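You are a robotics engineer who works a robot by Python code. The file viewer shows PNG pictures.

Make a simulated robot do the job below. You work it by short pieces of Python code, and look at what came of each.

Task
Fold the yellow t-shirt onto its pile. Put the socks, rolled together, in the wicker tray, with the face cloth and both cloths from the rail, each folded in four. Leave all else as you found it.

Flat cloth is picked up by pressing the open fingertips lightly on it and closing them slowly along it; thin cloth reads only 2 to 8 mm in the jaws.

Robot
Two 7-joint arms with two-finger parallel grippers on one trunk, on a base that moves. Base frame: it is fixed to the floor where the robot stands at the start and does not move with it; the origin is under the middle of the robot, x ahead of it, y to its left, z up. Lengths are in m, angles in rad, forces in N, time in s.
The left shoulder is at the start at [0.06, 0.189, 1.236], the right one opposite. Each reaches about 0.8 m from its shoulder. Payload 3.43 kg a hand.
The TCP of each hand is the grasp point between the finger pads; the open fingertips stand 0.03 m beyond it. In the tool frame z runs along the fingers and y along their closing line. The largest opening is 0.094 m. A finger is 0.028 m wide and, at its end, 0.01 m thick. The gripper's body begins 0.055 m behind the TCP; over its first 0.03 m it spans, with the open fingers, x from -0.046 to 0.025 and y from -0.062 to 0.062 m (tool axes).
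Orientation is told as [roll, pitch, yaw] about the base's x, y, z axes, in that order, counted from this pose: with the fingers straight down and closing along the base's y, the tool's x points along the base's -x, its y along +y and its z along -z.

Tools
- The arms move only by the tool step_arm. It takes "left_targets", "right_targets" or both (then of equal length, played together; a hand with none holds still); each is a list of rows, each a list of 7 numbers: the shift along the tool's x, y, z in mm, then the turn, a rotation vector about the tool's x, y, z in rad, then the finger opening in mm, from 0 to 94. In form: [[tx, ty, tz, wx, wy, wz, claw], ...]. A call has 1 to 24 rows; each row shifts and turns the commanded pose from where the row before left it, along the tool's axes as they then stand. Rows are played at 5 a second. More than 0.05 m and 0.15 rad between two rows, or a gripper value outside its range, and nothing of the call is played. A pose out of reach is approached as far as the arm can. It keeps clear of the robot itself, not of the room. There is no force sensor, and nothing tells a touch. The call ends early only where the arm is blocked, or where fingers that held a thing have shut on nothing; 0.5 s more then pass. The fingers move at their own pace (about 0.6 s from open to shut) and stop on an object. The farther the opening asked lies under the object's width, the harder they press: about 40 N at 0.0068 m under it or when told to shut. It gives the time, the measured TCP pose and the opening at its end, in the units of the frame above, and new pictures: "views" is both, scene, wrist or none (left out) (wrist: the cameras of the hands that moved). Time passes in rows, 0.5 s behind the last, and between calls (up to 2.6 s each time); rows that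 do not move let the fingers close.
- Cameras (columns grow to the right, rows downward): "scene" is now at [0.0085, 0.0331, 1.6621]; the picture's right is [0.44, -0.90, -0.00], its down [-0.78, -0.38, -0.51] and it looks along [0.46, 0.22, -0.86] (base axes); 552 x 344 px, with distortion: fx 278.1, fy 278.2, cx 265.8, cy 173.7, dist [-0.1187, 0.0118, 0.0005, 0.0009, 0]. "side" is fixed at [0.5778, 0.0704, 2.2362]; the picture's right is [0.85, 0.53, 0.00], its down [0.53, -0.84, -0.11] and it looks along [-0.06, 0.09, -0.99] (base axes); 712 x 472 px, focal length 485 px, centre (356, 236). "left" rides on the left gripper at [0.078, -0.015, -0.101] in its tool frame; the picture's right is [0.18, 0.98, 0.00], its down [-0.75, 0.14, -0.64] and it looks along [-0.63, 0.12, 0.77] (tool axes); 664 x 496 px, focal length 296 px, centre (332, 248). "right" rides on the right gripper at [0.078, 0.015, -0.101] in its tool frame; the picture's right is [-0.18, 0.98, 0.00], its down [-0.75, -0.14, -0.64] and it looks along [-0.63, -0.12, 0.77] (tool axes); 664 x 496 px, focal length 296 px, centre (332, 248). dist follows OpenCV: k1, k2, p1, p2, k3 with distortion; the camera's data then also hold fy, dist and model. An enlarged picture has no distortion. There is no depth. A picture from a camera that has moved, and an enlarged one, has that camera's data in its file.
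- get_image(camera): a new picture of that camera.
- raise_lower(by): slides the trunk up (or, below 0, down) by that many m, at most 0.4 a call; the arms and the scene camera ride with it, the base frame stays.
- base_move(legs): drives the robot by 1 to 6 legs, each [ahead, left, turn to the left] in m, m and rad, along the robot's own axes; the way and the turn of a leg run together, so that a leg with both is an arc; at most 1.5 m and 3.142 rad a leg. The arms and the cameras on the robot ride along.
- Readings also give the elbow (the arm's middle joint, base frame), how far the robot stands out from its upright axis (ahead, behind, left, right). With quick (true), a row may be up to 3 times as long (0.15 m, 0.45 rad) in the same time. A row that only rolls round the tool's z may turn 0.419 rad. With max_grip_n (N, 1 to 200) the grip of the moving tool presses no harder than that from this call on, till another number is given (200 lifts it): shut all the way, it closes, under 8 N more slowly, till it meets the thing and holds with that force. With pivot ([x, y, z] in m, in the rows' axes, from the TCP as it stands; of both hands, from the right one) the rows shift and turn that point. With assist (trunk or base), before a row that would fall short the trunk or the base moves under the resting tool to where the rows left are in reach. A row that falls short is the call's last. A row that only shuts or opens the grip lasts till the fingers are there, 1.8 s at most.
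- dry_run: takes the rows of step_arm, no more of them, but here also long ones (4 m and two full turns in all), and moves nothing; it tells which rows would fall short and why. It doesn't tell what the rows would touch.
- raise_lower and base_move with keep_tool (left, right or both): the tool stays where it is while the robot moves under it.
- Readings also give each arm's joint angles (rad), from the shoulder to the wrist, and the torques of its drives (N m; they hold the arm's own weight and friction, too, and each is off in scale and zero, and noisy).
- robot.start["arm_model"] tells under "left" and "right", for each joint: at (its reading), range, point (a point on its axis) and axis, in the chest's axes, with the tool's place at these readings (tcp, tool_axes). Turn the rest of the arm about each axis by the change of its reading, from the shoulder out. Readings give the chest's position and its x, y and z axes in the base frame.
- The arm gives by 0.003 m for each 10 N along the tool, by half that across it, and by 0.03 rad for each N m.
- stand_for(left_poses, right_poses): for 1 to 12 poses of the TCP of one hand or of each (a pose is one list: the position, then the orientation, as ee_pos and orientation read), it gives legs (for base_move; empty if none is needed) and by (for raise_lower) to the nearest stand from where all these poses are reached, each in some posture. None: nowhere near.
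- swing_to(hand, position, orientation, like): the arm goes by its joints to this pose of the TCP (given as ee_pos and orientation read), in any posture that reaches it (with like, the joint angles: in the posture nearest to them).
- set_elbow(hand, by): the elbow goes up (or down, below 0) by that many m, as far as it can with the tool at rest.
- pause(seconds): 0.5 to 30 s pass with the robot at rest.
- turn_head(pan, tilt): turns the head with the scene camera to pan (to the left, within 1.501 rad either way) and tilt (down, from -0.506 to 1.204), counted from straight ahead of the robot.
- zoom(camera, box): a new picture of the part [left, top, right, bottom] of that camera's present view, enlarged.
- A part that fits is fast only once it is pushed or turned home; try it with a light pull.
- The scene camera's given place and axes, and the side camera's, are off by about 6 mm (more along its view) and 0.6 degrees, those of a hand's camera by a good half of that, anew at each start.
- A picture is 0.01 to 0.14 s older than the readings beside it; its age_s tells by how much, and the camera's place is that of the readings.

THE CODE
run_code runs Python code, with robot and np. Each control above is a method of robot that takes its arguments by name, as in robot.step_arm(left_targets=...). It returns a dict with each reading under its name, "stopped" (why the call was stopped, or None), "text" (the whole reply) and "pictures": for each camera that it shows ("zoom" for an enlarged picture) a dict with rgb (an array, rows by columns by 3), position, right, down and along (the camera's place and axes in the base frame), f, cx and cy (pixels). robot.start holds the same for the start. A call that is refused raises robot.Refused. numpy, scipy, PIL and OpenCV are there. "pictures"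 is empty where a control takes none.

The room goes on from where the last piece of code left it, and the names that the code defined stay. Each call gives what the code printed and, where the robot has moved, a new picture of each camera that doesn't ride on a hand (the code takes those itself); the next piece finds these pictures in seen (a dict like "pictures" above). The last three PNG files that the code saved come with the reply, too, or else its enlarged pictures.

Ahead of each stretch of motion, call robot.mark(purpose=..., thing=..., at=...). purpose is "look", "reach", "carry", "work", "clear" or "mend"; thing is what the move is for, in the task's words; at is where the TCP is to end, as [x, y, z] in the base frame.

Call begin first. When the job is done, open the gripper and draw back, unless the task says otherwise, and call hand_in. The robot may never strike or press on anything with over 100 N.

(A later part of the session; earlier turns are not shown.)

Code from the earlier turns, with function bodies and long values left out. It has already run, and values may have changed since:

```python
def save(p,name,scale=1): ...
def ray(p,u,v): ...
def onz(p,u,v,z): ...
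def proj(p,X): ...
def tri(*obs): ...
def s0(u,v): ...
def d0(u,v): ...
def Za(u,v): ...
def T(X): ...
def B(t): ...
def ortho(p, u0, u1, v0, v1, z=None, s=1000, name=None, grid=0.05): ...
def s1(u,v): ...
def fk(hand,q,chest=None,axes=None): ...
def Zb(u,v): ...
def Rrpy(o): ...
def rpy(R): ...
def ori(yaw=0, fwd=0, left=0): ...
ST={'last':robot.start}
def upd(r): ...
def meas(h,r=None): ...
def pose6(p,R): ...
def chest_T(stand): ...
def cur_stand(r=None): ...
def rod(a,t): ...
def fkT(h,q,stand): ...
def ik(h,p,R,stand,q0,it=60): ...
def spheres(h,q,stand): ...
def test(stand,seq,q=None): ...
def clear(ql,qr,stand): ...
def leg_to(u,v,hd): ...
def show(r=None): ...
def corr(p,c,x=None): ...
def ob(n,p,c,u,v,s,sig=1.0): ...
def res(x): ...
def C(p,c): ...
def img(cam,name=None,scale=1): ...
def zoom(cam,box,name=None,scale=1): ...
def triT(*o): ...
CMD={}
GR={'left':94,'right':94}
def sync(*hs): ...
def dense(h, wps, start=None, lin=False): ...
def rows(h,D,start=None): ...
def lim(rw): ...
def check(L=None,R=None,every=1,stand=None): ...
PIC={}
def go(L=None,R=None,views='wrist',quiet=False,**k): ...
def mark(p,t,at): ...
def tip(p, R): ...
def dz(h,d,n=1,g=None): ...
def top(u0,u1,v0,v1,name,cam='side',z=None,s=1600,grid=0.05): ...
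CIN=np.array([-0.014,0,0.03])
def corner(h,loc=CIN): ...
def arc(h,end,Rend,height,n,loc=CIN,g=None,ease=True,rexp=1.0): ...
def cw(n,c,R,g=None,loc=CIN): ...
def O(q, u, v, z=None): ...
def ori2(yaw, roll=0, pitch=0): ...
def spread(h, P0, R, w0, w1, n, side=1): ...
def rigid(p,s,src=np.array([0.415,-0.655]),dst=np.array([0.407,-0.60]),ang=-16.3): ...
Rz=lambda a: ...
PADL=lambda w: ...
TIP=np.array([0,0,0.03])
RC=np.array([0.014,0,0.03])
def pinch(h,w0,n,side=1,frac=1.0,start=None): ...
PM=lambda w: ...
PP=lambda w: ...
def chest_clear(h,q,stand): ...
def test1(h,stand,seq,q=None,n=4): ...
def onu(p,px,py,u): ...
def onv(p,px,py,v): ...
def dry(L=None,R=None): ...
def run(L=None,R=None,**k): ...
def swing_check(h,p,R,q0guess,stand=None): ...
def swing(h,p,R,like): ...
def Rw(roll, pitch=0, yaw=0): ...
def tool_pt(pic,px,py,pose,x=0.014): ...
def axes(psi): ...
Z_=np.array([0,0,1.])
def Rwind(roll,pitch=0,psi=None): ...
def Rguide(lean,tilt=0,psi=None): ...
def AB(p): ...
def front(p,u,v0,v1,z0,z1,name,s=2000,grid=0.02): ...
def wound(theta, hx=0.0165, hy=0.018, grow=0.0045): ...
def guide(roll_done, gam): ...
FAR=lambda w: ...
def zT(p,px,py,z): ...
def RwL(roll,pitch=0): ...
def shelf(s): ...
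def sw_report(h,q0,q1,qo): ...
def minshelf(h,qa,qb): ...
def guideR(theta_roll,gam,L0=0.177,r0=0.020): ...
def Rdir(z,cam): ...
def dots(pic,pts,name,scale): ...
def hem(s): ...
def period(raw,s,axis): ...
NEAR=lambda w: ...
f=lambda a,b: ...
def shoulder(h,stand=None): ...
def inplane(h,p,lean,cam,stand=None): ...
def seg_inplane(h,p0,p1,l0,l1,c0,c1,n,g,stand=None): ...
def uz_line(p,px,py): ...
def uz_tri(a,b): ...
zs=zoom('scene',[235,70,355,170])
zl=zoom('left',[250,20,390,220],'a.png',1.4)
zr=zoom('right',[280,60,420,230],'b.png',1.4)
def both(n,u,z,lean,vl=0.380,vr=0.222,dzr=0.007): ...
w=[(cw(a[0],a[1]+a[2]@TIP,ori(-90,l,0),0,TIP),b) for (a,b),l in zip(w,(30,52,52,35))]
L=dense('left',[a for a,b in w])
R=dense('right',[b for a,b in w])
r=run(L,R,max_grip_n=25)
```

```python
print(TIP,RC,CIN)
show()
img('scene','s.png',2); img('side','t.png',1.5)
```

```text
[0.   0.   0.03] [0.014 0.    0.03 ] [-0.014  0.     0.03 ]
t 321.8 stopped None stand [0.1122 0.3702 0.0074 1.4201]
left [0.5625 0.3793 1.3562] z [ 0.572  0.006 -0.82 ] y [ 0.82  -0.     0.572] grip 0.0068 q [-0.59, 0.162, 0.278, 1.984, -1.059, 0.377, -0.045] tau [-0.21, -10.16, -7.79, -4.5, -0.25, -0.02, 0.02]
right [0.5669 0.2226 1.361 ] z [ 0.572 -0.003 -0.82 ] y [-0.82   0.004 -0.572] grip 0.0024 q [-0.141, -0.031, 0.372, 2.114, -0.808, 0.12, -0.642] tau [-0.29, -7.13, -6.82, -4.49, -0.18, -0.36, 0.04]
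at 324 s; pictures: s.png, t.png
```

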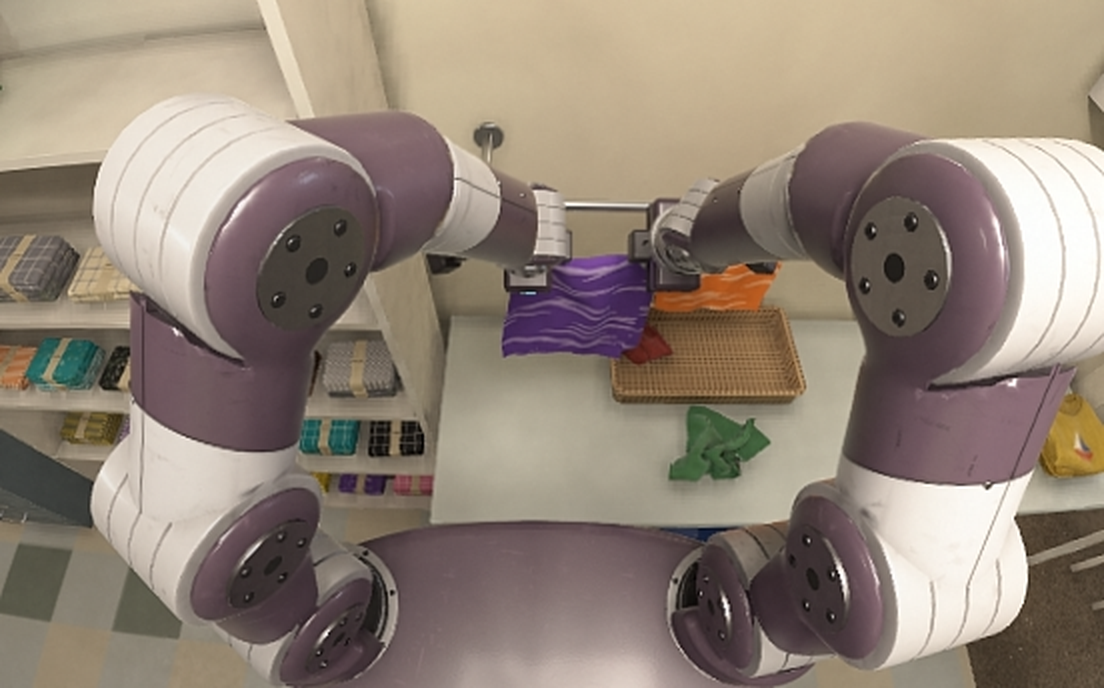

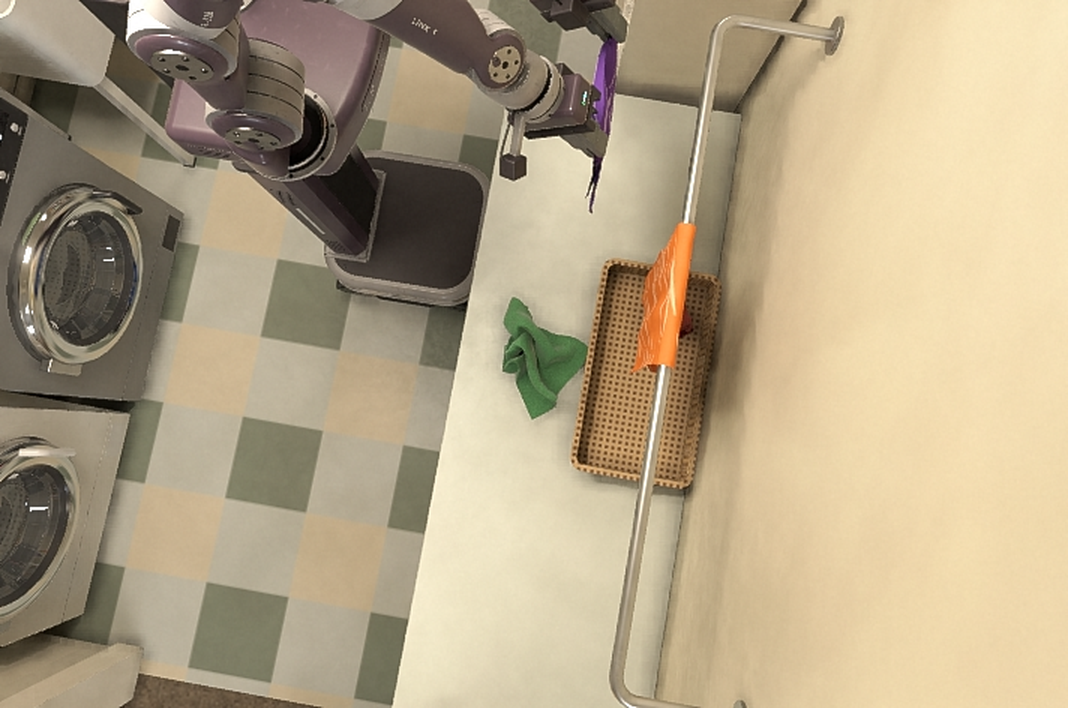

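```python
import dis,io
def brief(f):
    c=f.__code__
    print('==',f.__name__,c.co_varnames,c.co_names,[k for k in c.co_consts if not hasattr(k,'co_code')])
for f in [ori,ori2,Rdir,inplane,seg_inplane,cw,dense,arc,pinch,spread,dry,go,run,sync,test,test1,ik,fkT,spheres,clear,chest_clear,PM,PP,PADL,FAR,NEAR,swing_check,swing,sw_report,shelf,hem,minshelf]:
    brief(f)
print(CMD['left'],GR)
print(PM(40),PP(40),PADL(40),FAR(40),NEAR(40))
print(ST['last'].keys())
print(np.round(ori(-90,35,0),3), np.round(ori(0,0,20),3))
```

```text
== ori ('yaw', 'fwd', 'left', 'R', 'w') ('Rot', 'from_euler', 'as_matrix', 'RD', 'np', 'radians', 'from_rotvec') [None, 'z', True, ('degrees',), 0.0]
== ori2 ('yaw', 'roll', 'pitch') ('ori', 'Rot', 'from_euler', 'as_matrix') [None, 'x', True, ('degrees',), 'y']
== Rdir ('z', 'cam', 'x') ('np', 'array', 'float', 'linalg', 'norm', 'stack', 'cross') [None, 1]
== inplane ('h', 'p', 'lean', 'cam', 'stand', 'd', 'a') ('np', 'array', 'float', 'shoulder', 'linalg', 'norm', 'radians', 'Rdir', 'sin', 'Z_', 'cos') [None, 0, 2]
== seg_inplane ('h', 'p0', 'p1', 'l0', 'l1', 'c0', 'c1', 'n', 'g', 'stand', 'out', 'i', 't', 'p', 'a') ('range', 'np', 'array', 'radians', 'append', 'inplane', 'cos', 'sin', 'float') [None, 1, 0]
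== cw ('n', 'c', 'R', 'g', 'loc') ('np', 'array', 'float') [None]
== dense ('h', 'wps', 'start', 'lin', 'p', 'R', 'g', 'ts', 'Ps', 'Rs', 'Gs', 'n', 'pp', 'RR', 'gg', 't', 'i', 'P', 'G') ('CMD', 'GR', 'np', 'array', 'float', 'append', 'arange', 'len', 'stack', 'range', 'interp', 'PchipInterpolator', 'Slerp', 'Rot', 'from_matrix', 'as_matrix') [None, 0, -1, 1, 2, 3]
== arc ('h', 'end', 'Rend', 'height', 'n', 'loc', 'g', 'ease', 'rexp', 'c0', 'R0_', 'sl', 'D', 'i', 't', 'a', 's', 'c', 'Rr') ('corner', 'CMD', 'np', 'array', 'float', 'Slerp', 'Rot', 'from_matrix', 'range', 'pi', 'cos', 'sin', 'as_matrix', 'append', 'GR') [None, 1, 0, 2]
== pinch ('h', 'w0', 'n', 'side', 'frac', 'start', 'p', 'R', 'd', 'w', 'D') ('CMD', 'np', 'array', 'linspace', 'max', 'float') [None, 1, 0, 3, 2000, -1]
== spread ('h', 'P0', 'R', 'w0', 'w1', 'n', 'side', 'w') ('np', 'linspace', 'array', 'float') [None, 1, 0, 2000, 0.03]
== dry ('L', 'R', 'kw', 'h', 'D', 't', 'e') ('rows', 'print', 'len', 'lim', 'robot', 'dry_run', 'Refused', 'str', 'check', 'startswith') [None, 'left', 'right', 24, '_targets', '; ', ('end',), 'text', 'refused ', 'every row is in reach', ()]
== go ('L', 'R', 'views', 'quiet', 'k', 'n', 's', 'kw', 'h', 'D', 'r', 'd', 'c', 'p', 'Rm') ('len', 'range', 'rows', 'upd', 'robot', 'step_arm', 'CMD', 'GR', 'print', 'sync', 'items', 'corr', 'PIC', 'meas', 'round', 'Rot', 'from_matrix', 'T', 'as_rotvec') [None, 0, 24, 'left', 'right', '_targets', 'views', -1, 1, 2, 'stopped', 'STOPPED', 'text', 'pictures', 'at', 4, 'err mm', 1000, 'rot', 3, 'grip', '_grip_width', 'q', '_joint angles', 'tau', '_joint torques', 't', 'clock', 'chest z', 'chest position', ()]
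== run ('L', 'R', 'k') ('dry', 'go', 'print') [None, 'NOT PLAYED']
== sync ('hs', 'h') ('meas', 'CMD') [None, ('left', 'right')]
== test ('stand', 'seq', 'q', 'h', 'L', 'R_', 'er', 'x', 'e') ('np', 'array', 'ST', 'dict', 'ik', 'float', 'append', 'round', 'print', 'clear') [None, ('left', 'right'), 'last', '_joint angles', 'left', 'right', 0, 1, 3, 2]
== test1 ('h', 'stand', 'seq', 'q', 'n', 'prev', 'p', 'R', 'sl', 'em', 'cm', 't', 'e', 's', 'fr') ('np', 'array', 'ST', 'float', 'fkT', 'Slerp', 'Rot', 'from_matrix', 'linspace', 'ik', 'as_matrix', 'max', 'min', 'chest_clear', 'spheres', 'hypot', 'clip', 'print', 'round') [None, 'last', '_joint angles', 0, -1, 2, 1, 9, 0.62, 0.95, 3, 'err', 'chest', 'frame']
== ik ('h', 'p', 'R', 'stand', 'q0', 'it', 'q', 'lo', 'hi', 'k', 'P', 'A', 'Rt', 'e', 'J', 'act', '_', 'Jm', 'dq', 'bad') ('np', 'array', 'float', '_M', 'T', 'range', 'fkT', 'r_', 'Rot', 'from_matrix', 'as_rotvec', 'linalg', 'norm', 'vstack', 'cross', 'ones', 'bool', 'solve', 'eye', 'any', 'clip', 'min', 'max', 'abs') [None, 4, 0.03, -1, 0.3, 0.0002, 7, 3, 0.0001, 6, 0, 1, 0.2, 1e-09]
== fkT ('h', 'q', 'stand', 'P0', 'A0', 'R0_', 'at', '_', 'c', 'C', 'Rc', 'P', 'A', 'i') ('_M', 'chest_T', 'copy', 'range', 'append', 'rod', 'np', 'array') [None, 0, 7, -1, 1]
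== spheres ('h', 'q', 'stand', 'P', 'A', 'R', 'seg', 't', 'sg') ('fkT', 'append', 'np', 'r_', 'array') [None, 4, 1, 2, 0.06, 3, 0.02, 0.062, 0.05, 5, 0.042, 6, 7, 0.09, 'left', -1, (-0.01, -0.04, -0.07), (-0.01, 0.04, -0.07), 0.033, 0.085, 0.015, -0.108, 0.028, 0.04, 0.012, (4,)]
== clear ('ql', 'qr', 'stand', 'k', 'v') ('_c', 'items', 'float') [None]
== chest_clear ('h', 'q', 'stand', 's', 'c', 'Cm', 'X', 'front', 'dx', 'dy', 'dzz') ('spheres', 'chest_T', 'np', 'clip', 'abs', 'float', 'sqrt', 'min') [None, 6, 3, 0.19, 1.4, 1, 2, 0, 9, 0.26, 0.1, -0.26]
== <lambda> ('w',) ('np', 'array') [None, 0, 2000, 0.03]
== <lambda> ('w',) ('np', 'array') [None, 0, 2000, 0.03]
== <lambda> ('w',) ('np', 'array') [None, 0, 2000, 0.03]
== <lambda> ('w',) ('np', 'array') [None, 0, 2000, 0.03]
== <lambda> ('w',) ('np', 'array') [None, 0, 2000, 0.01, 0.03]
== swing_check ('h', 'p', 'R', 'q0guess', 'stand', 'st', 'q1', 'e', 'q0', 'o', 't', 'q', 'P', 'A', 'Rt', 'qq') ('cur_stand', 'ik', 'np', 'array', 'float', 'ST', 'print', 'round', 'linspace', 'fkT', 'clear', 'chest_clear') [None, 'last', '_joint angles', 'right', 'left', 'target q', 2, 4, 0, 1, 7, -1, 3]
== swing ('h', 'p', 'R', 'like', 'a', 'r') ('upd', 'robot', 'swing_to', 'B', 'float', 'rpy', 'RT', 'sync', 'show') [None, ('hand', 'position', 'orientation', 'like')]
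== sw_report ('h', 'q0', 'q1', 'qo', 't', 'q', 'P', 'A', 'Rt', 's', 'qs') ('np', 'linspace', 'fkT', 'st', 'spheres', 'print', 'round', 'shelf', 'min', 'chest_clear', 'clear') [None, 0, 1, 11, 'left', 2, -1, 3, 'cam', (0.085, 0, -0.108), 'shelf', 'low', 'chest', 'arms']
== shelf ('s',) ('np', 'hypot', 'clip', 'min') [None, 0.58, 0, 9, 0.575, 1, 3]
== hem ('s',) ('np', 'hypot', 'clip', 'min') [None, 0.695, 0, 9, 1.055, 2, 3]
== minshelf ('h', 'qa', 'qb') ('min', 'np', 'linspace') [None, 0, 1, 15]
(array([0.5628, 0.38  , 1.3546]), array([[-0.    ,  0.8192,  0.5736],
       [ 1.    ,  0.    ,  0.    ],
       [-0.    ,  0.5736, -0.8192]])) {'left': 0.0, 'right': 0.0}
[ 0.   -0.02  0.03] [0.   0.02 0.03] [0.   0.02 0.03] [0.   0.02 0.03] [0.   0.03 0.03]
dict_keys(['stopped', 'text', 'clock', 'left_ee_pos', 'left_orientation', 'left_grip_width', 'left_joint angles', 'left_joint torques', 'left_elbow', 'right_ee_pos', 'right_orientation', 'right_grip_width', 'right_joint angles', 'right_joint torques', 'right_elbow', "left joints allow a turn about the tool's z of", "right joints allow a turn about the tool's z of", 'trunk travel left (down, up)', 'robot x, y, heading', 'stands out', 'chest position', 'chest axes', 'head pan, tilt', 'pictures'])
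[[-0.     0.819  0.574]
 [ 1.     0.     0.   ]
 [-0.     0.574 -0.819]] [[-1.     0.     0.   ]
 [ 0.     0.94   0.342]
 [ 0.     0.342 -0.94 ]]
at 324 s; pictures: none, as the robot has not moved
```

```python
def dn(th):
    a=np.radians(th); return np.array([np.cos(a),np.sin(a),0.]),np.array([-np.sin(a),np.cos(a),0.])
def Rlay(th,lean,side):
    d,n=dn(th); a=np.radians(lean)
    return Rdir(d*np.sin(a)-Z_*np.cos(a), n*side)
print(np.round(Rlay(0,35,1)-ori(-90,35,0),3).max(), np.round(Rlay(0,35,-1)-ori(90,35,0),3).max())
def sim(stand,Ls,Rs,q=None,every=1,label=''):
    q={h:np.array(ST['last'][h+'_joint angles']) for h in ('left','right')} if q is None else {h:np.array(q[h]) for h in q}
    n=max(len(Ls) if Ls else 0,len(Rs) if Rs else 0)
    for i in range(n):
        er=[]
        for h,S in (('left',Ls),('right',Rs)):
            if S:
                x=S[min(i,len(S)-1)]
                q[h],e=ik(h,x[0],x[1],stand,q[h]); er.append(round(float(e),4))
        if i%every==0 or i==n-1:
            sl=spheres('left',q['left'],stand); sr=spheres('right',q['right'],stand)
            print(label,i,'L',np.round(q['left'],2),'R',np.round(q['right'],2),er,{k:round(v,3) for k,v in clear(q['left'],q['right'],stand).items()} if isinstance(clear(q['left'],q['right'],stand),dict) else np.round(clear(q['left'],q['right'],stand),3),
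                  'ch',round(chest_clear('left',q['left'],stand),3),round(chest_clear('right',q['right'],stand),3),'shelf',round(shelf(sl),3),'hem',round(min(hem(sl),hem(sr)),3))
    return q
print(cur_stand())
print(ST['last']['trunk travel left (down, up)'])
for h in ('left','right'):
    print([j['range'] for j in robot.start['arm_model'][h]['joints']] if 'joints' in robot.start['arm_model'][h] else robot.start['arm_model'][h].keys())
def laypath(c,th,Lh=0.235,half=0.079,n0=8,n1=12,lean0=35,lean1=25,start=None):
    d,n=dn(th); c=np.array([c[0],c[1],0.8])
    E=c-d*0.113           # fingertips at the end
    S=E+d*(Lh+0.012)+Z_*(Lh+0.012)
    out={}
    for h,sd in (('left',1),('right',-1)):
        w=[cw(n0,S+n*half*sd,Rlay(th,lean0,sd),0,TIP),cw(n1,E+n*half*sd+Z_*0.008,Rlay(th,lean1,sd),0,TIP)]
        st0=(CMD[h][0]-Z_*0.184,CMD[h][1],0)
        out[h]=dense(h,w,start=st0,lin=True)
    return out
for th,c,stand in ((-30,(0.58,0.385),(0.1122,0.37,0.007,1.236)),(35,(0.58,0.37),(0.1122,0.37,0.007,1.236)),(35,(0.58,0.37),(0.1122,0.27,0.007,1.236))):
    print(th,c,stand)
    o=laypath(c,th)
    q=sim(stand,o['left'],o['right'],every=4)
```

```text
0.0 0.0
(np.float64(0.11220190109040376), np.float64(0.37017513880823927), np.float64(0.00742463185098019), np.float64(1.4201))
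[-0.992, -0.003]
dict_keys(['at', 'range', 'point', 'axis', 'slides', 'tcp', 'tool_axes'])
dict_keys(['at', 'range', 'point', 'axis', 'slides', 'tcp', 'tool_axes'])
-30 (0.58, 0.385) (0.1122, 0.37, 0.007, 1.236)
Traceback (most recent call last):
  File "code186", line 38, in <module>
    o=laypath(c,th)
  File "code186", line 34, in laypath
    out[h]=dense(h,w,start=st0,lin=True)
           ~~~~~^^^^^^^^^^^^^^^^^^^^^^^^
  File "code18", line 10, in dense
    p,R=start or CMD[h]; g=GR[h]; ts=[0]; Ps=[np.array(p,float)]; Rs=[R]; Gs=[g]
    ^^^
ValueError: too many values to unpack (expected 2)
at 324 s; pictures: none, as the robot has not moved
```

```python
print(robot.start['arm_model']['left']['range'],robot.start['arm_model']['right']['range'])
def laypath(c,th,Lh=0.235,half=0.079,n0=8,n1=12,lean0=35,lean1=25,drop=0.184):
    d,n=dn(th); c=np.array([c[0],c[1],0.8])
    E=c-d*0.113           # fingertips at the end
    S=E+d*(Lh+0.012)+Z_*(Lh+0.012)
    out={}
    for h,sd in (('left',1),('right',-1)):
        w=[cw(n0,S+n*half*sd,Rlay(th,lean0,sd),0,TIP),cw(n1,E+n*half*sd+Z_*0.008,Rlay(th,lean1,sd),0,TIP)]
        st0=(CMD[h][0]-Z_*drop,CMD[h][1])
        out[h]=dense(h,w,start=st0,lin=True)
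    return out
for th,c,stand in ((-30,(0.58,0.385),(0.1122,0.37,0.007,1.236)),(35,(0.58,0.37),(0.1122,0.37,0.007,1.236)),(35,(0.58,0.37),(0.1122,0.27,0.007,1.236))):
    print(th,c,stand)
    o=laypath(c,th)
    q=sim(stand,o['left'],o['right'],every=4)
```

```text
[[-2.25147, 2.25147], [-0.31416, 2.70526], [-0.45379, 1.65806], [0.03491, 2.56563], [-2.86234, 2.86234], [-2.00713, 0.95993], [-3.00197, 3.00197]] [[-2.25147, 2.25147], [-0.31416, 2.70526], [-0.45379, 1.65806], [0.03491, 2.56563], [-2.86234, 2.86234], [-2.00713, 0.95993], [-3.00197, 3.00197]]
-30 (0.58, 0.385) (0.1122, 0.37, 0.007, 1.236)
 0 L [-0.53  0.22  0.29  1.94 -1.12  0.28 -0.09] R [-0.18 -0.11  0.61  1.94 -0.94  0.18 -0.43] [0.0, 0.0001] {'arms': 0.07, 'rail': 0.105, 'wall': 0.257, 'frame': 1.076} ch 0.182 0.199 shelf 0.095 hem 0.086
 4 L [-0.34  0.74 -0.22  1.99 -0.18  0.02 -1.39] R [-0.29 -0.03  0.96  1.51 -1.08  0.39  0.01] [0.0004, 0.0] {'arms': 0.067, 'rail': 0.078, 'wall': 0.178, 'frame': 1.115} ch 0.245 0.212 shelf 0.053 hem 0.007
 8 L [-0.23  1.06 -0.42  1.87  1.15  0.18 -2.97] R [-0.38  0.18  1.04  1.27 -1.09  0.53  0.28] [0.0049, 0.0] {'arms': 0.072, 'rail': 0.073, 'wall': 0.135, 'frame': 1.152} ch 0.213 0.193 shelf 0.033 hem -0.033
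 12 L [-0.2   1.13 -0.42  1.99  1.11  0.14 -2.97] R [-0.55  0.18  1.28  1.21 -1.21  0.5   0.61] [0.0472, 0.0] {'arms': 0.075, 'rail': 0.117, 'wall': 0.177, 'frame': 1.156} ch 0.204 0.112 shelf 0.007 hem 0.006
 16 L [-0.16  1.27 -0.42  2.03  1.06  0.1  -2.97] R [-0.75  0.32  1.46  1.05 -1.24  0.49  0.87] [0.087, 0.0] {'arms': 0.071, 'rail': 0.137, 'wall': 0.215, 'frame': 1.156} ch 0.186 0.042 shelf -0.022 hem 0.067
 19 L [-0.11  1.42 -0.42  2.01  0.99  0.07 -2.97] R [-0.91  0.51  1.5   0.89 -1.2   0.46  1.02] [0.1134, 0.0] {'arms': 0.056, 'rail': 0.138, 'wall': 0.244, 'frame': 1.156} ch 0.168 -0.002 shelf -0.028 hem 0.106
35 (0.58, 0.37) (0.1122, 0.37, 0.007, 1.236)
 0 L [-0.55  0.18  0.33  1.95 -1.14  0.37  0.07] R [-0.16  0.06  0.38  2.05 -0.83  0.07 -0.67] [0.0, 0.0001] {'arms': 0.069, 'rail': 0.101, 'wall': 0.255, 'frame': 1.077} ch 0.172 0.206 shelf 0.107 hem 0.084
 4 L [-0.43  0.28  0.47  1.79 -1.27  0.45  0.37] R [-0.23  0.71 -0.22  2.04 -1.63 -0.08 -0.06] [0.0, 0.0002] {'arms': 0.065, 'rail': 0.075, 'wall': 0.177, 'frame': 1.123} ch 0.199 0.251 shelf 0.073 hem 0.006
 8 L [-0.37  0.42  0.56  1.66 -1.31  0.5   0.6 ] R [-0.25  0.97 -0.22  1.76 -1.91 -0.21  0.04] [0.0, 0.0001] {'arms': 0.071, 'rail': 0.072, 'wall': 0.136, 'frame': 1.131} ch 0.195 0.214 shelf 0.061 hem -0.032
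 12 L [-0.55  0.44  0.8   1.6  -1.47  0.49  0.98] R [-0.18  0.94 -0.01  1.92 -0.81 -0.29 -1.15] [0.0, 0.0] {'arms': 0.063, 'rail': 0.143, 'wall': 0.202, 'frame': 1.114} ch 0.116 0.209 shelf 0.11 hem 0.031
 16 L [-0.75  0.57  0.97  1.45 -1.51  0.47  1.26] R [-0.09  1.01  0.18  1.97 -0.49 -0.5  -1.59] [0.0, 0.0] {'arms': 0.057, 'rail': 0.156, 'wall': 0.264, 'frame': 1.085} ch 0.053 0.185 shelf 0.172 hem 0.116
 19 L [-0.92  0.75  1.02  1.3  -1.46  0.44  1.4 ] R [-0.    1.14  0.28  1.95 -0.41 -0.63 -1.79] [0.0, 0.0] {'arms': 0.04, 'rail': 0.161, 'wall': 0.311, 'frame': 1.056} ch 0.015 0.156 shelf 0.223 hem 0.153
35 (0.58, 0.37) (0.1122, 0.27, 0.007, 1.236)
 0 L [-0.26  0.04  0.41  2.06 -1.31  0.19  0.01] R [-0.47  0.01  0.6   1.78 -0.9   0.29 -0.36] [0.0, 0.0] {'arms': 0.069, 'rail': 0.101, 'wall': 0.255, 'frame': 1.056} ch 0.188 0.186 shelf 0.107 hem 0.084
 4 L [-0.15  0.1   0.69  1.77 -1.44  0.29  0.3 ] R [-0.46  0.63  0.09  1.71 -0.44  0.11 -1.07] [0.0, 0.0001] {'arms': 0.065, 'rail': 0.075, 'wall': 0.177, 'frame': 1.064} ch 0.221 0.237 shelf 0.073 hem 0.006
 8 L [-0.11  0.22  0.83  1.58 -1.48  0.38  0.52] R [-0.45  0.96 -0.03  1.46  0.5   0.18 -2.19] [0.0, 0.0] {'arms': 0.072, 'rail': 0.073, 'wall': 0.136, 'frame': 1.064} ch 0.219 0.192 shelf 0.061 hem -0.032
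 12 L [-0.26  0.14  1.22  1.47 -1.69  0.4   0.91] R [-0.42  0.55  0.89  1.15  1.24  0.1  -2.97] [0.0, 0.0] {'arms': 0.072, 'rail': 0.158, 'wall': 0.202, 'frame': 1.064} ch 0.132 0.175 shelf 0.11 hem 0.031
 16 L [-0.46  0.2   1.5   1.28 -1.76  0.42  1.22] R [-0.38  0.34  1.61  0.68  1.21  0.11 -2.97] [0.0, 0.0] {'arms': 0.069, 'rail': 0.241, 'wall': 0.264, 'frame': 1.054} ch 0.059 0.105 shelf 0.172 hem 0.116
 19 L [-0.66  0.37  1.62  1.08 -1.74  0.42  1.41] R [-0.36  0.48  1.63  0.65  1.18  0.09 -2.97] [0.0, 0.0269] {'arms': 0.041, 'rail': 0.255, 'wall': 0.293, 'frame': 1.051} ch 0.014 0.08 shelf 0.223 hem 0.169
at 324 s; pictures: none, as the robot has not moved
```

```python
mark('carry','purple cloth from the rail',(0.565,0.30,1.17))
r=upd(robot.raise_lower(by=-0.184)); sync(); show()
def laypath2(c,th,Lh=0.235,half=0.079,n0=8,n1=14,lean0=35,lean1=15,inpl=(1,1),ex=0.012):
    d,n=dn(th); c=np.array([c[0],c[1],0.8])
    E=c-d*0.113; S=E+d*(Lh+ex)+Z_*(Lh+ex)
    out={}
    for (h,sd),k in zip((('left',1),('right',-1)),inpl):
        def RR(p,lean,k):
            a=np.array(p)-shoulder(h); a[2]=0; a/=np.linalg.norm(a); a=k*a+(1-k)*d; a/=np.linalg.norm(a)
            l=np.radians(lean); return Rdir(a*np.sin(l)-Z_*np.cos(l),n*sd)
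        ps=S+n*half*sd; pe=E+n*half*sd+Z_*0.010; pm=(ps+pe)/2
        w=[cw(n0,ps,RR(ps,lean0,k),0,TIP),cw(n1//2,pm,RR(pm,(lean0+lean1)/2-3,k),0,TIP),cw(n1-n1//2,pe,RR(pe,lean1,k*0.5),0,TIP)]
        out[h]=dense(h,w,lin=True)
    return out
o=laypath2((0.575,0.355),-10)
print(dry(o['left'],o['right']))
q=sim(cur_stand(),o['left'],o['right'],every=2)
rr=robot.dry_run(left_targets=rows('left',o['left']),right_targets=rows('right',o['right']))
print(rr['text'])
```

```text
t 326.8 stopped None stand [0.1118 0.3703 0.0074 1.2377]
left [0.5623 0.3798 1.173 ] z [ 0.572  0.004 -0.82 ] y [0.82  0.001 0.572] grip 0.0068 q [-0.59, 0.178, 0.251, 2.002, -1.075, 0.372, -0.03] tau [0.13, -9.38, -7.68, -4.81, -0.3, -0.07, 0.03]
right [0.5656 0.2228 1.1781] z [ 0.571 -0.004 -0.821] y [-0.821  0.002 -0.571] grip 0.0024 q [-0.143, -0.059, 0.421, 2.086, -0.777, 0.127, -0.674] tau [-0.07, -7.14, -6.91, -4.46, -0.18, -0.45, 0.04]
left 22 (24.0, 0.032); right 22 (24.0, 0.033); left hand would fall short: row 21 (row 21: joint 3 at its end (1 is at the shoulder); short by 0.009 m and 0.0 rad; another posture of the arm reaches the last pose; with assist the robot looks for a place from which the rows are in reach)
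model: err 0.0017 {'arms': (0.071, 21), 'rail': (0.081, 4), 'wall': (0.136, 7), 'frame': (1.069, 0)} [-0.36  0.33  1.63  1.01 -2.83  0.09  1.44] [-0.46  0.3   1.63  1.12 -2.6   0.17  1.65]
False
 0 L [-0.54  0.23  0.27  1.96 -1.12  0.31 -0.04] R [-0.14 -0.03  0.51  1.99 -0.82  0.11 -0.61] [0.0, 0.0] {'arms': 0.073, 'rail': 0.104, 'wall': 0.259, 'frame': 1.069} ch 0.18 0.205 shelf 0.099 hem 0.088
 2 L [-0.45  0.33  0.3   1.86 -1.21  0.21 -0.06] R [-0.14  0.03  0.63  1.82 -0.86  0.07 -0.54] [0.0, 0.0] {'arms': 0.079, 'rail': 0.087, 'wall': 0.224, 'frame': 1.072} ch 0.21 0.225 shelf 0.068 hem 0.053
 4 L [-0.37  0.46  0.28  1.76 -1.25  0.12 -0.12] R [-0.14  0.13  0.7   1.68 -0.86  0.04 -0.5 ] [0.0001, 0.0] {'arms': 0.085, 'rail': 0.081, 'wall': 0.188, 'frame': 1.076} ch 0.233 0.24 shelf 0.05 hem 0.017
 6 L [-0.3   0.68  0.09  1.75 -1.2   0.04 -0.25] R [-0.13  0.27  0.69  1.56 -0.84  0.02 -0.49] [0.0001, 0.0] {'arms': 0.092, 'rail': 0.087, 'wall': 0.153, 'frame': 1.081} ch 0.233 0.239 shelf 0.038 hem -0.018
 8 L [-0.27  0.74  0.11  1.72 -1.01 -0.   -0.48] R [-0.14  0.31  0.77  1.48 -0.83  0.   -0.47] [0.0002, 0.0] {'arms': 0.094, 'rail': 0.096, 'wall': 0.151, 'frame': 1.087} ch 0.224 0.227 shelf 0.029 hem -0.02
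 10 L [-0.28  0.57  0.5   1.57 -1.   -0.   -0.48] R [-0.17  0.24  0.95  1.43 -0.81  0.01 -0.45] [0.0001, 0.0] {'arms': 0.093, 'rail': 0.128, 'wall': 0.179, 'frame': 1.094} ch 0.216 0.207 shelf 0.025 hem 0.008
 12 L [-0.29  0.48  0.74  1.48 -1.   -0.   -0.48] R [-0.19  0.19  1.11  1.39 -0.8   0.   -0.43] [0.0, 0.0] {'arms': 0.092, 'rail': 0.158, 'wall': 0.207, 'frame': 1.102} ch 0.196 0.179 shelf 0.02 hem 0.036
 14 L [-0.3   0.42  0.93  1.41 -0.99 -0.   -0.47] R [-0.22  0.17  1.25  1.34 -0.78  0.   -0.41] [0.0, 0.0] {'arms': 0.091, 'rail': 0.185, 'wall': 0.235, 'frame': 1.111} ch 0.171 0.152 shelf 0.024 hem 0.066
 16 L [-0.31  0.31  1.25  1.23 -0.99  0.01 -0.46] R [-0.28  0.07  1.55  1.15 -0.76  0.04 -0.38] [0.0, 0.0] {'arms': 0.088, 'rail': 0.219, 'wall': 0.266, 'frame': 1.123} ch 0.138 0.113 shelf 0.043 hem 0.106
 18 L [-0.33  0.24  1.51  1.07 -0.98  0.02 -0.45] R [-0.34  0.11  1.63  1.12 -2.09  0.06  1.02] [0.0, 0.0001] {'arms': 0.085, 'rail': 0.249, 'wall': 0.298, 'frame': 1.136} ch 0.107 0.084 shelf 0.068 hem 0.149
 20 L [-0.35  0.27  1.63  1.   -2.64  0.04  1.23] R [-0.41  0.23  1.63  1.13 -2.53  0.14  1.54] [0.0002, 0.0001] {'arms': 0.083, 'rail': 0.266, 'wall': 0.329, 'frame': 1.15} ch 0.081 0.059 shelf 0.096 hem 0.193
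 21 L [-0.36  0.33  1.63  1.01 -2.83  0.09  1.44] R [-0.46  0.3   1.63  1.12 -2.6   0.17  1.65] [0.0008, 0.0] {'arms': 0.071, 'rail': 0.271, 'wall': 0.344, 'frame': 1.157} ch 0.072 0.047 shelf 0.111 hem 0.215
left hand would fall short: row 21 (row 21: joint 3 at its end (1 is at the shoulder); short by 0.009 m and 0.0 rad; another posture of the arm reaches the last pose; with assist the robot looks for a place from which the rows are in reach)
at 327 s; pictures: scene, side
```

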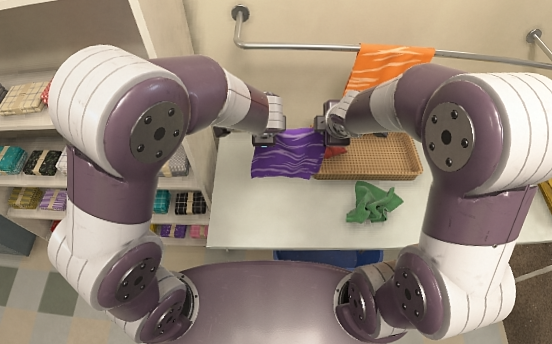

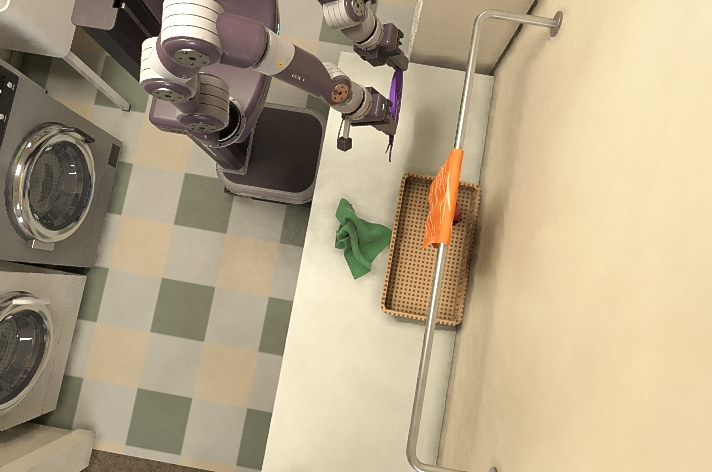

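```python
def laypath3(c,th,Lh=0.235,half=0.079,n0=8,n1=14,leanA=18,lean0=21,leanM=12,lean1=10,kend=0.3,ex=0.012):
    d,n=dn(th); c=np.array([c[0],c[1],0.8])
    E=c-d*0.113; S=E+d*(Lh+ex)+Z_*(Lh+ex)
    out={}
    for (h,sd) in (('left',1),('right',-1)):
        def RR(p,lean,k):
            a=np.array(p)-shoulder(h); a[2]=0; a/=np.linalg.norm(a); a=k*a+(1-k)*d; a/=np.linalg.norm(a)
            l=np.radians(lean); return Rdir(a*np.sin(l)-Z_*np.cos(l),n*sd)
        p0=corner(h,TIP); ps=S+n*half*sd; pe=E+n*half*sd+Z_*0.010; pm=(ps+pe)/2
        pa=p0*0.55+ps*0.45
        w=[cw(n0//2,pa,RR(pa,leanA,1),0,TIP),cw(n0-n0//2,ps,RR(ps,lean0,1),0,TIP),cw(n1//2,pm,RR(pm,leanM,0.7),0,TIP),cw(n1-n1//2,pe,RR(pe,lean1,kend),0,TIP)]
        out[h]=dense(h,w,lin=True)
    return out
for kw in (dict(),dict(lean1=15,leanM=15),dict(lean1=20,leanM=18,kend=0)):
    o=laypath3((0.575,0.35),-10,n0=10,**kw)
    print(kw,dry(o['left'],o['right']))
o=laypath3((0.575,0.35),-10,n0=10)
q=sim(cur_stand(),o['left'],o['right'],every=2)
```

```text
left 24 (24.3, 0.073); right 24 (24.3, 0.069); every row is in reach
model: err 0.0001 {'arms': (0.069, 18), 'rail': (0.025, 9), 'wall': (0.112, 9), 'frame': (1.069, 0)} [-0.37  0.39  1.53  1.02 -0.56  0.04 -0.83] [-0.43  0.3   1.63  1.05 -1.44  0.08  0.47]
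{} True
left 24 (24.5, 0.073); right 24 (24.5, 0.069); left hand would fall short: row 23 (row 23: joint 3 at its end (1 is at the shoulder); short by 0.005 m and 0.0 rad; another posture of the arm reaches the last pose; with assist the robot looks for a place from which the rows are in reach)
model: err 0.0002 {'arms': (0.066, 23), 'rail': (0.025, 9), 'wall': (0.112, 9), 'frame': (1.069, 0)} [-0.38  0.33  1.63  1.01 -2.7   0.09  1.32] [-0.47  0.3   1.63  1.12 -2.4   0.18  1.47]
{'lean1': 15, 'leanM': 15} False
left 24 (24.6, 0.073); right 24 (24.6, 0.069); left hand would fall short: row 22 (row 22: joint 3 at its end (1 is at the shoulder); short by 0.02 m and 0.0 rad; another posture of the arm reaches the last pose; with assist the robot looks for a place from which the rows are in reach)
model: err 0.0002 {'arms': (0.047, 23), 'rail': (0.025, 9), 'wall': (0.112, 9), 'frame': (1.069, 0)} [-0.41  0.34  1.62  1.08 -2.83  0.25  1.48] [-0.55  0.32  1.62  1.15 -2.29  0.31  1.45]
{'lean1': 20, 'leanM': 18, 'kend': 0} False
 0 L [-0.53  0.29  0.14  2.   -0.84  0.32 -0.33] R [-0.14  0.15  0.17  2.15 -0.55  0.15 -0.87] [0.0, 0.0001] {'arms': 0.073, 'rail': 0.1, 'wall': 0.258, 'frame': 1.069} ch 0.181 0.208 shelf 0.097 hem 0.087
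 2 L [-0.43  0.47 -0.01  1.92 -0.3   0.36 -1.  ] R [-0.12  0.36  0.01  2.07 -0.15  0.28 -1.21] [0.0, 0.0001] {'arms': 0.079, 'rail': 0.076, 'wall': 0.221, 'frame': 1.07} ch 0.212 0.231 shelf 0.068 hem 0.05
 4 L [-0.35  0.63 -0.06  1.74  0.    0.52 -1.42] R [-0.11  0.5  -0.02  1.9  -0.    0.44 -1.29] [0.0001, 0.0] {'arms': 0.084, 'rail': 0.061, 'wall': 0.183, 'frame': 1.072} ch 0.245 0.257 shelf 0.056 hem 0.012
 6 L [-0.32  0.73 -0.06  1.65  0.    0.49 -1.44] R [-0.11  0.6  -0.01  1.83 -0.    0.39 -1.29] [0.0, 0.0] {'arms': 0.085, 'rail': 0.051, 'wall': 0.155, 'frame': 1.076} ch 0.237 0.256 shelf 0.051 hem -0.016
 8 L [-0.29  0.84 -0.07  1.54  0.    0.48 -1.47] R [-0.12  0.69 -0.01  1.74 -0.    0.36 -1.29] [0.0, 0.0] {'arms': 0.086, 'rail': 0.034, 'wall': 0.126, 'frame': 1.081} ch 0.222 0.244 shelf 0.046 hem -0.033
 10 L [-0.28  0.88 -0.04  1.54 -0.    0.43 -1.47] R [-0.13  0.74  0.02  1.75 -0.02  0.3  -1.25] [0.0, 0.0] {'arms': 0.085, 'rail': 0.043, 'wall': 0.127, 'frame': 1.087} ch 0.214 0.236 shelf 0.041 hem -0.033
 12 L [-0.29  0.86  0.01  1.64 -0.01  0.33 -1.46] R [-0.16  0.74  0.07  1.83 -0.07  0.21 -1.17] [0.0, 0.0] {'arms': 0.083, 'rail': 0.08, 'wall': 0.157, 'frame': 1.095} ch 0.213 0.232 shelf 0.036 hem -0.014
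 14 L [-0.3   0.86  0.07  1.73 -0.02  0.24 -1.43] R [-0.19  0.75  0.13  1.88 -0.18  0.12 -1.03] [0.0, 0.0001] {'arms': 0.081, 'rail': 0.116, 'wall': 0.187, 'frame': 1.104} ch 0.209 0.222 shelf 0.032 hem 0.016
 16 L [-0.31  0.87  0.12  1.79 -0.05  0.15 -1.39] R [-0.23  0.71  0.33  1.84 -0.44  0.06 -0.73] [0.0, 0.0001] {'arms': 0.074, 'rail': 0.144, 'wall': 0.217, 'frame': 1.113} ch 0.202 0.189 shelf 0.028 hem 0.049
 18 L [-0.32  0.78  0.39  1.73 -0.3   0.04 -1.13] R [-0.27  0.46  0.91  1.53 -0.68  0.06 -0.45] [0.0001, 0.0] {'arms': 0.069, 'rail': 0.173, 'wall': 0.251, 'frame': 1.124} ch 0.176 0.153 shelf 0.037 hem 0.092
 20 L [-0.34  0.55  0.96  1.41 -0.47  0.03 -0.94] R [-0.33  0.31  1.31  1.28 -0.76  0.08 -0.31] [0.0, 0.0] {'arms': 0.071, 'rail': 0.203, 'wall': 0.285, 'frame': 1.135} ch 0.139 0.112 shelf 0.059 hem 0.138
 22 L [-0.36  0.42  1.36  1.14 -0.54  0.04 -0.86] R [-0.39  0.24  1.62  1.05 -0.8   0.09 -0.2 ] [0.0, 0.0] {'arms': 0.075, 'rail': 0.239, 'wall': 0.319, 'frame': 1.148} ch 0.103 0.073 shelf 0.087 hem 0.185
 23 L [-0.37  0.39  1.53  1.02 -0.56  0.04 -0.83] R [-0.43  0.3   1.63  1.05 -1.44  0.08  0.47] [0.0, 0.0001] {'arms': 0.07, 'rail': 0.258, 'wall': 0.335, 'frame': 1.154} ch 0.085 0.06 shelf 0.103 hem 0.209
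at 327 s; pictures: scene, side
```

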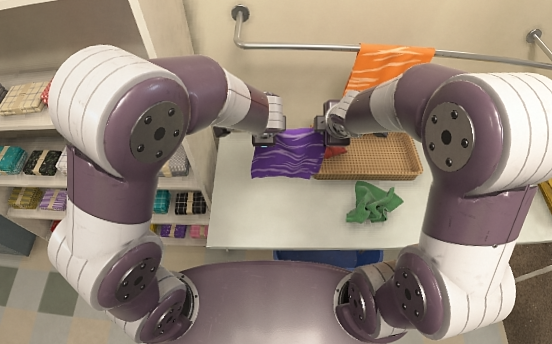

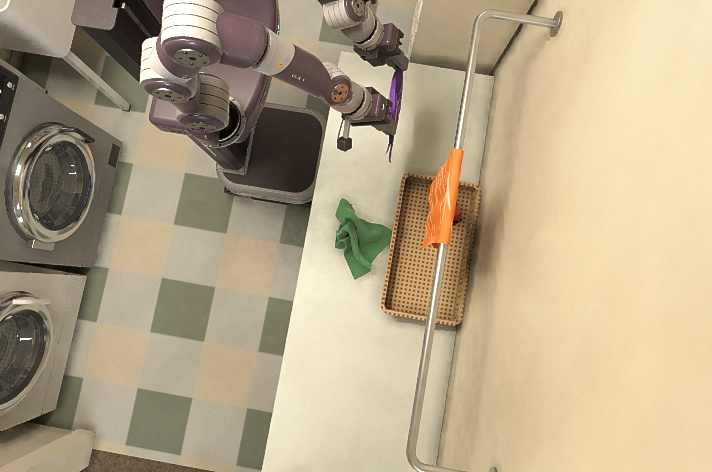

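```python
p=zoom('scene',[235,110,345,190],'z.png',1.5)
front(p,0.585,0.14,0.46,0.86,1.18,'f.png',s=2500,grid=0.02)
pl=img('left','l.png'); pr=img('right','r.png')
```

```text
at 327 s; pictures: f.png, l.png, r.png
```

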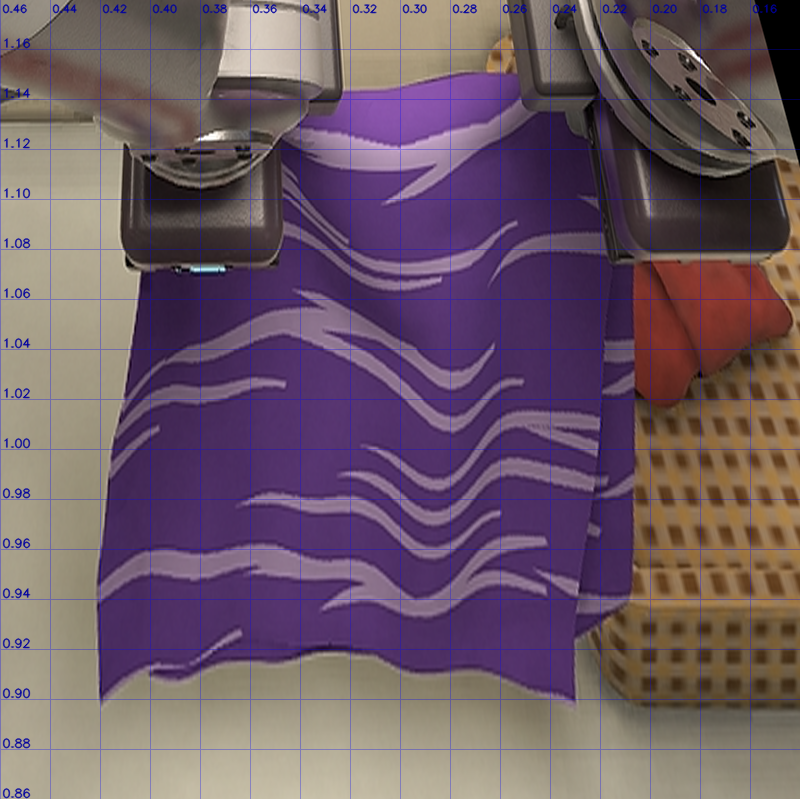

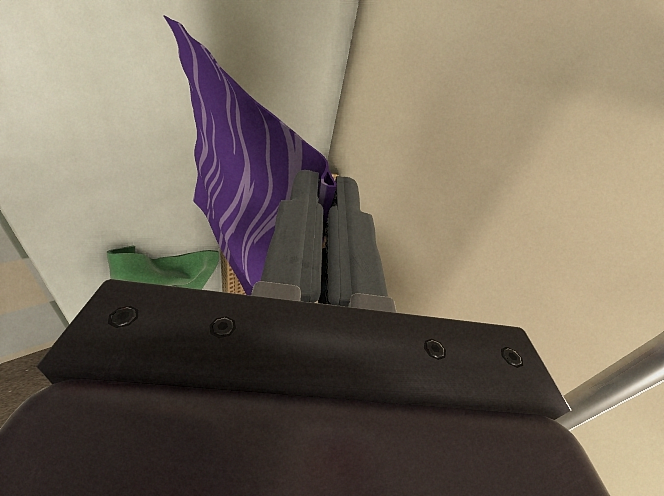

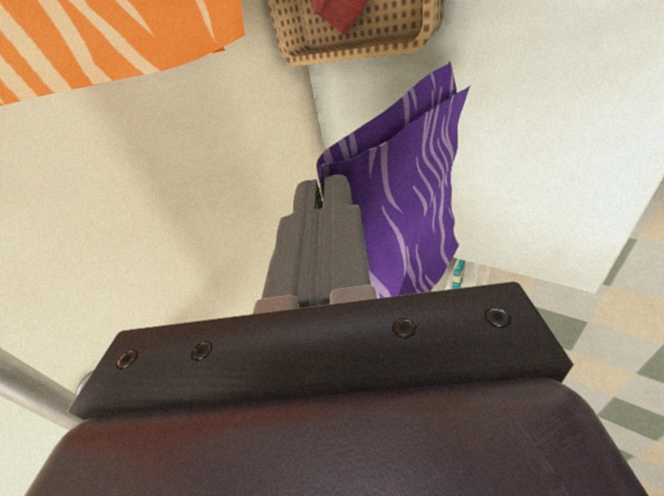

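```python
o=laypath3((0.575,0.352),-10,n0=10,n1=14,leanA=24,lean0=27,leanM=14,lean1=5,kend=0.3,ex=0.012,half=0.0785)
# keep the right hand's 5 mm frame offset fading out toward the table
print(o['left'][-1][0],o['right'][-1][0])
if dry(o['left'],o['right']):
    mark('carry','purple cloth from the rail',(o['left'][-1][0]+o['right'][-1][0])/2)
    go(o['left'],o['right'])
    save(PIC['left'],'l.png'); save(PIC['right'],'r.png')
    top(0.38,0.78,0.15,0.56,'t.png',s=2000)
```

```text
[0.4748 0.4495 0.8399] [0.4475 0.2943 0.8399]
left 24 (23.9, 0.059); right 24 (23.9, 0.051); every row is in reach
model: err 0.0002 {'arms': (0.049, 23), 'rail': (0.049, 9), 'wall': (0.123, 9), 'frame': (1.068, 0)} [-0.36  0.62  1.1   1.31 -0.47  0.02 -0.93] [-0.41  0.45  1.37  1.2  -0.69  0.06 -0.29]
left at [0.4762 0.4489 0.8389] err mm [ 1.4 -0.6 -1. ] rot [-0.001 -0.002 -0.003] grip 0.0066 q [-0.363, 0.6, 1.14, 1.283, -0.391, 0.03, -1.004] tau [0.06, -11.69, -7.19, -1.25, 0.01, -0.16, 0.05]
right at [0.4478 0.295  0.8415] err mm [0.3 0.6 1.6] rot [ 0.005 -0.001  0.007] grip 0.0024 q [-0.403, 0.429, 1.388, 1.199, -0.635, 0.052, -0.36] tau [-0.32, -9.02, -6.01, -0.98, 0.06, -0.02, -0.02]
t 333.1 chest z 1.2376
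at 333 s; pictures: scene, side, l.png, r.png, t.png
```

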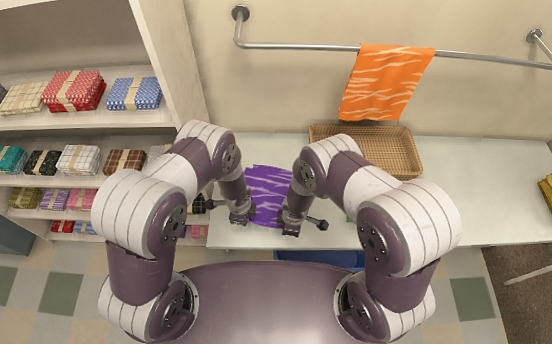

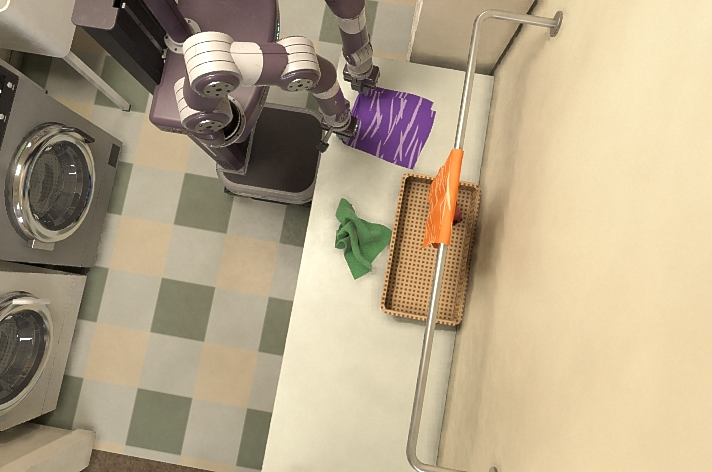

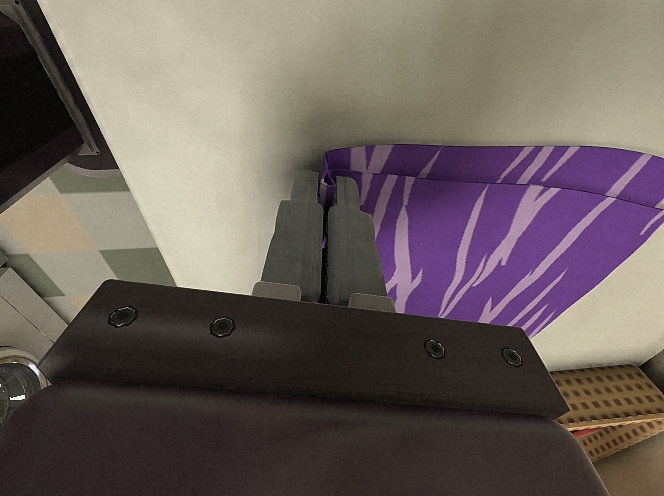

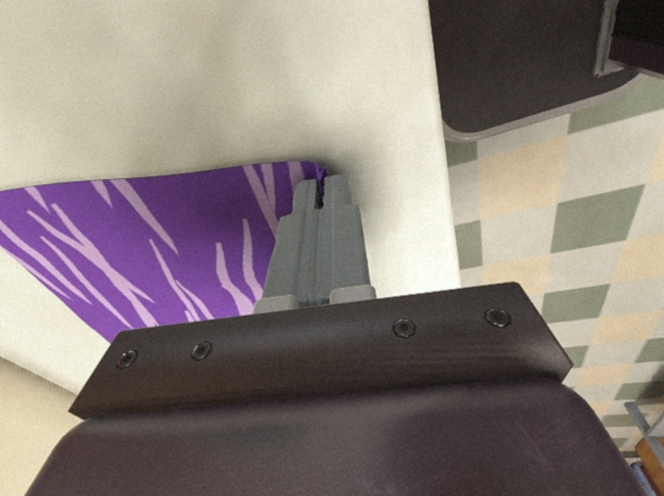

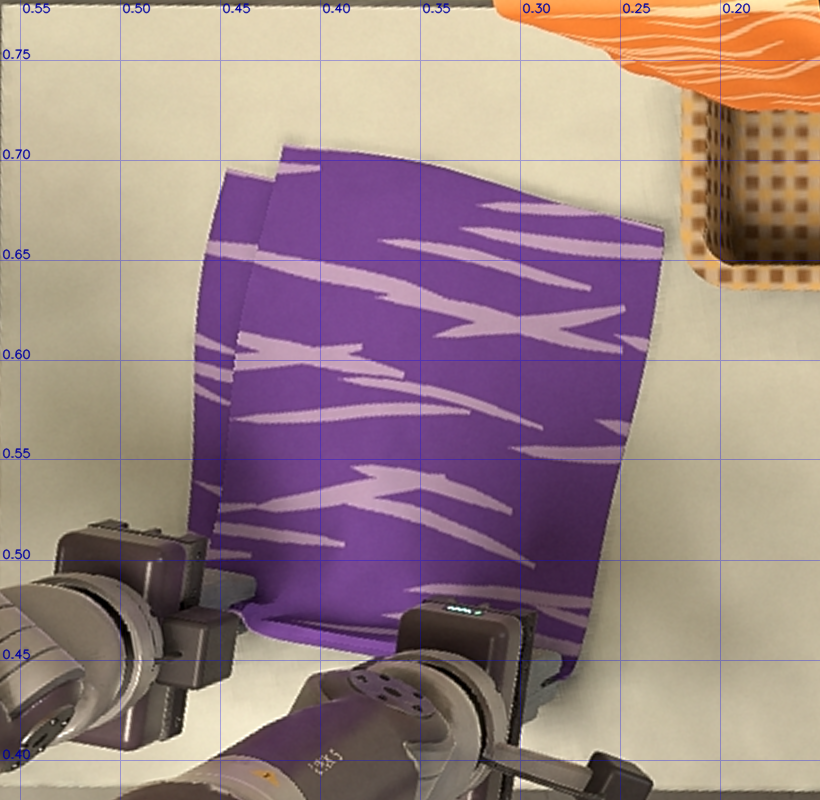

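```python
d,n=dn(-10)
Ls=[];Rs=[]
for h,sd,S in (('left',1,Ls),('right',-1,Rs)):
    P0=corner(h,TIP).copy(); P0[2]=0.8055; P0-=d*0.004
    R=Rlay(-10,1,sd)
    S+=dense(h,[cw(2,P0,R,0,TIP)])
    S+=spread(h,P0,R,8,34,3,sd)
    p=S[-1][0]
    S+=[(p-d*0.004,R,34),(p-d*0.008,R,34),(p-d*0.008+Z_*0.012,R,34),(p-d*0.004+Z_*0.035,R,34)]
mark('clear','purple cloth from the rail',(Ls[-1][0]+Rs[-1][0])/2)
run(Ls,Rs,max_grip_n=200)
save(PIC['left'],'l.png'); save(PIC['right'],'r.png')
top(0.38,0.78,0.15,0.56,'t.png',s=2000)
```

```text
left 9 (23.3, 0.035); right 9 (23.3, 0.035); every row is in reach
model: err 0.0001 {'arms': (0.026, 1), 'rail': (0.194, 1), 'wall': (0.322, 1), 'frame': (1.155, 0)} [-0.37  0.66  0.81  1.65 -0.31  0.01 -1.07] [-0.44  0.49  1.08  1.55 -0.55  0.02 -0.4 ]
left at [0.4558 0.4523 0.8686] err mm [ 2.2 -0.4 -1.6] rot [-0.002 -0.002  0.001] grip 0.0336 q [-0.37, 0.656, 0.822, 1.635, -0.323, 0.005, -1.058] tau [-0.02, -12.28, -6.59, -1.27, 0.08, -0.01, -0.02]
right at [0.4248 0.2994 0.8721] err mm [-0.5 -0.2  1.9] rot [ 0.005 -0.002  0.   ] grip 0.0338 q [-0.433, 0.463, 1.098, 1.548, -0.559, 0.014, -0.398] tau [-0.38, -9.5, -6.03, -0.53, 0.05, 0.05, -0.01]
t 335.4 chest z 1.2375
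at 335 s; pictures: scene, side, l.png, r.png, t.png
```

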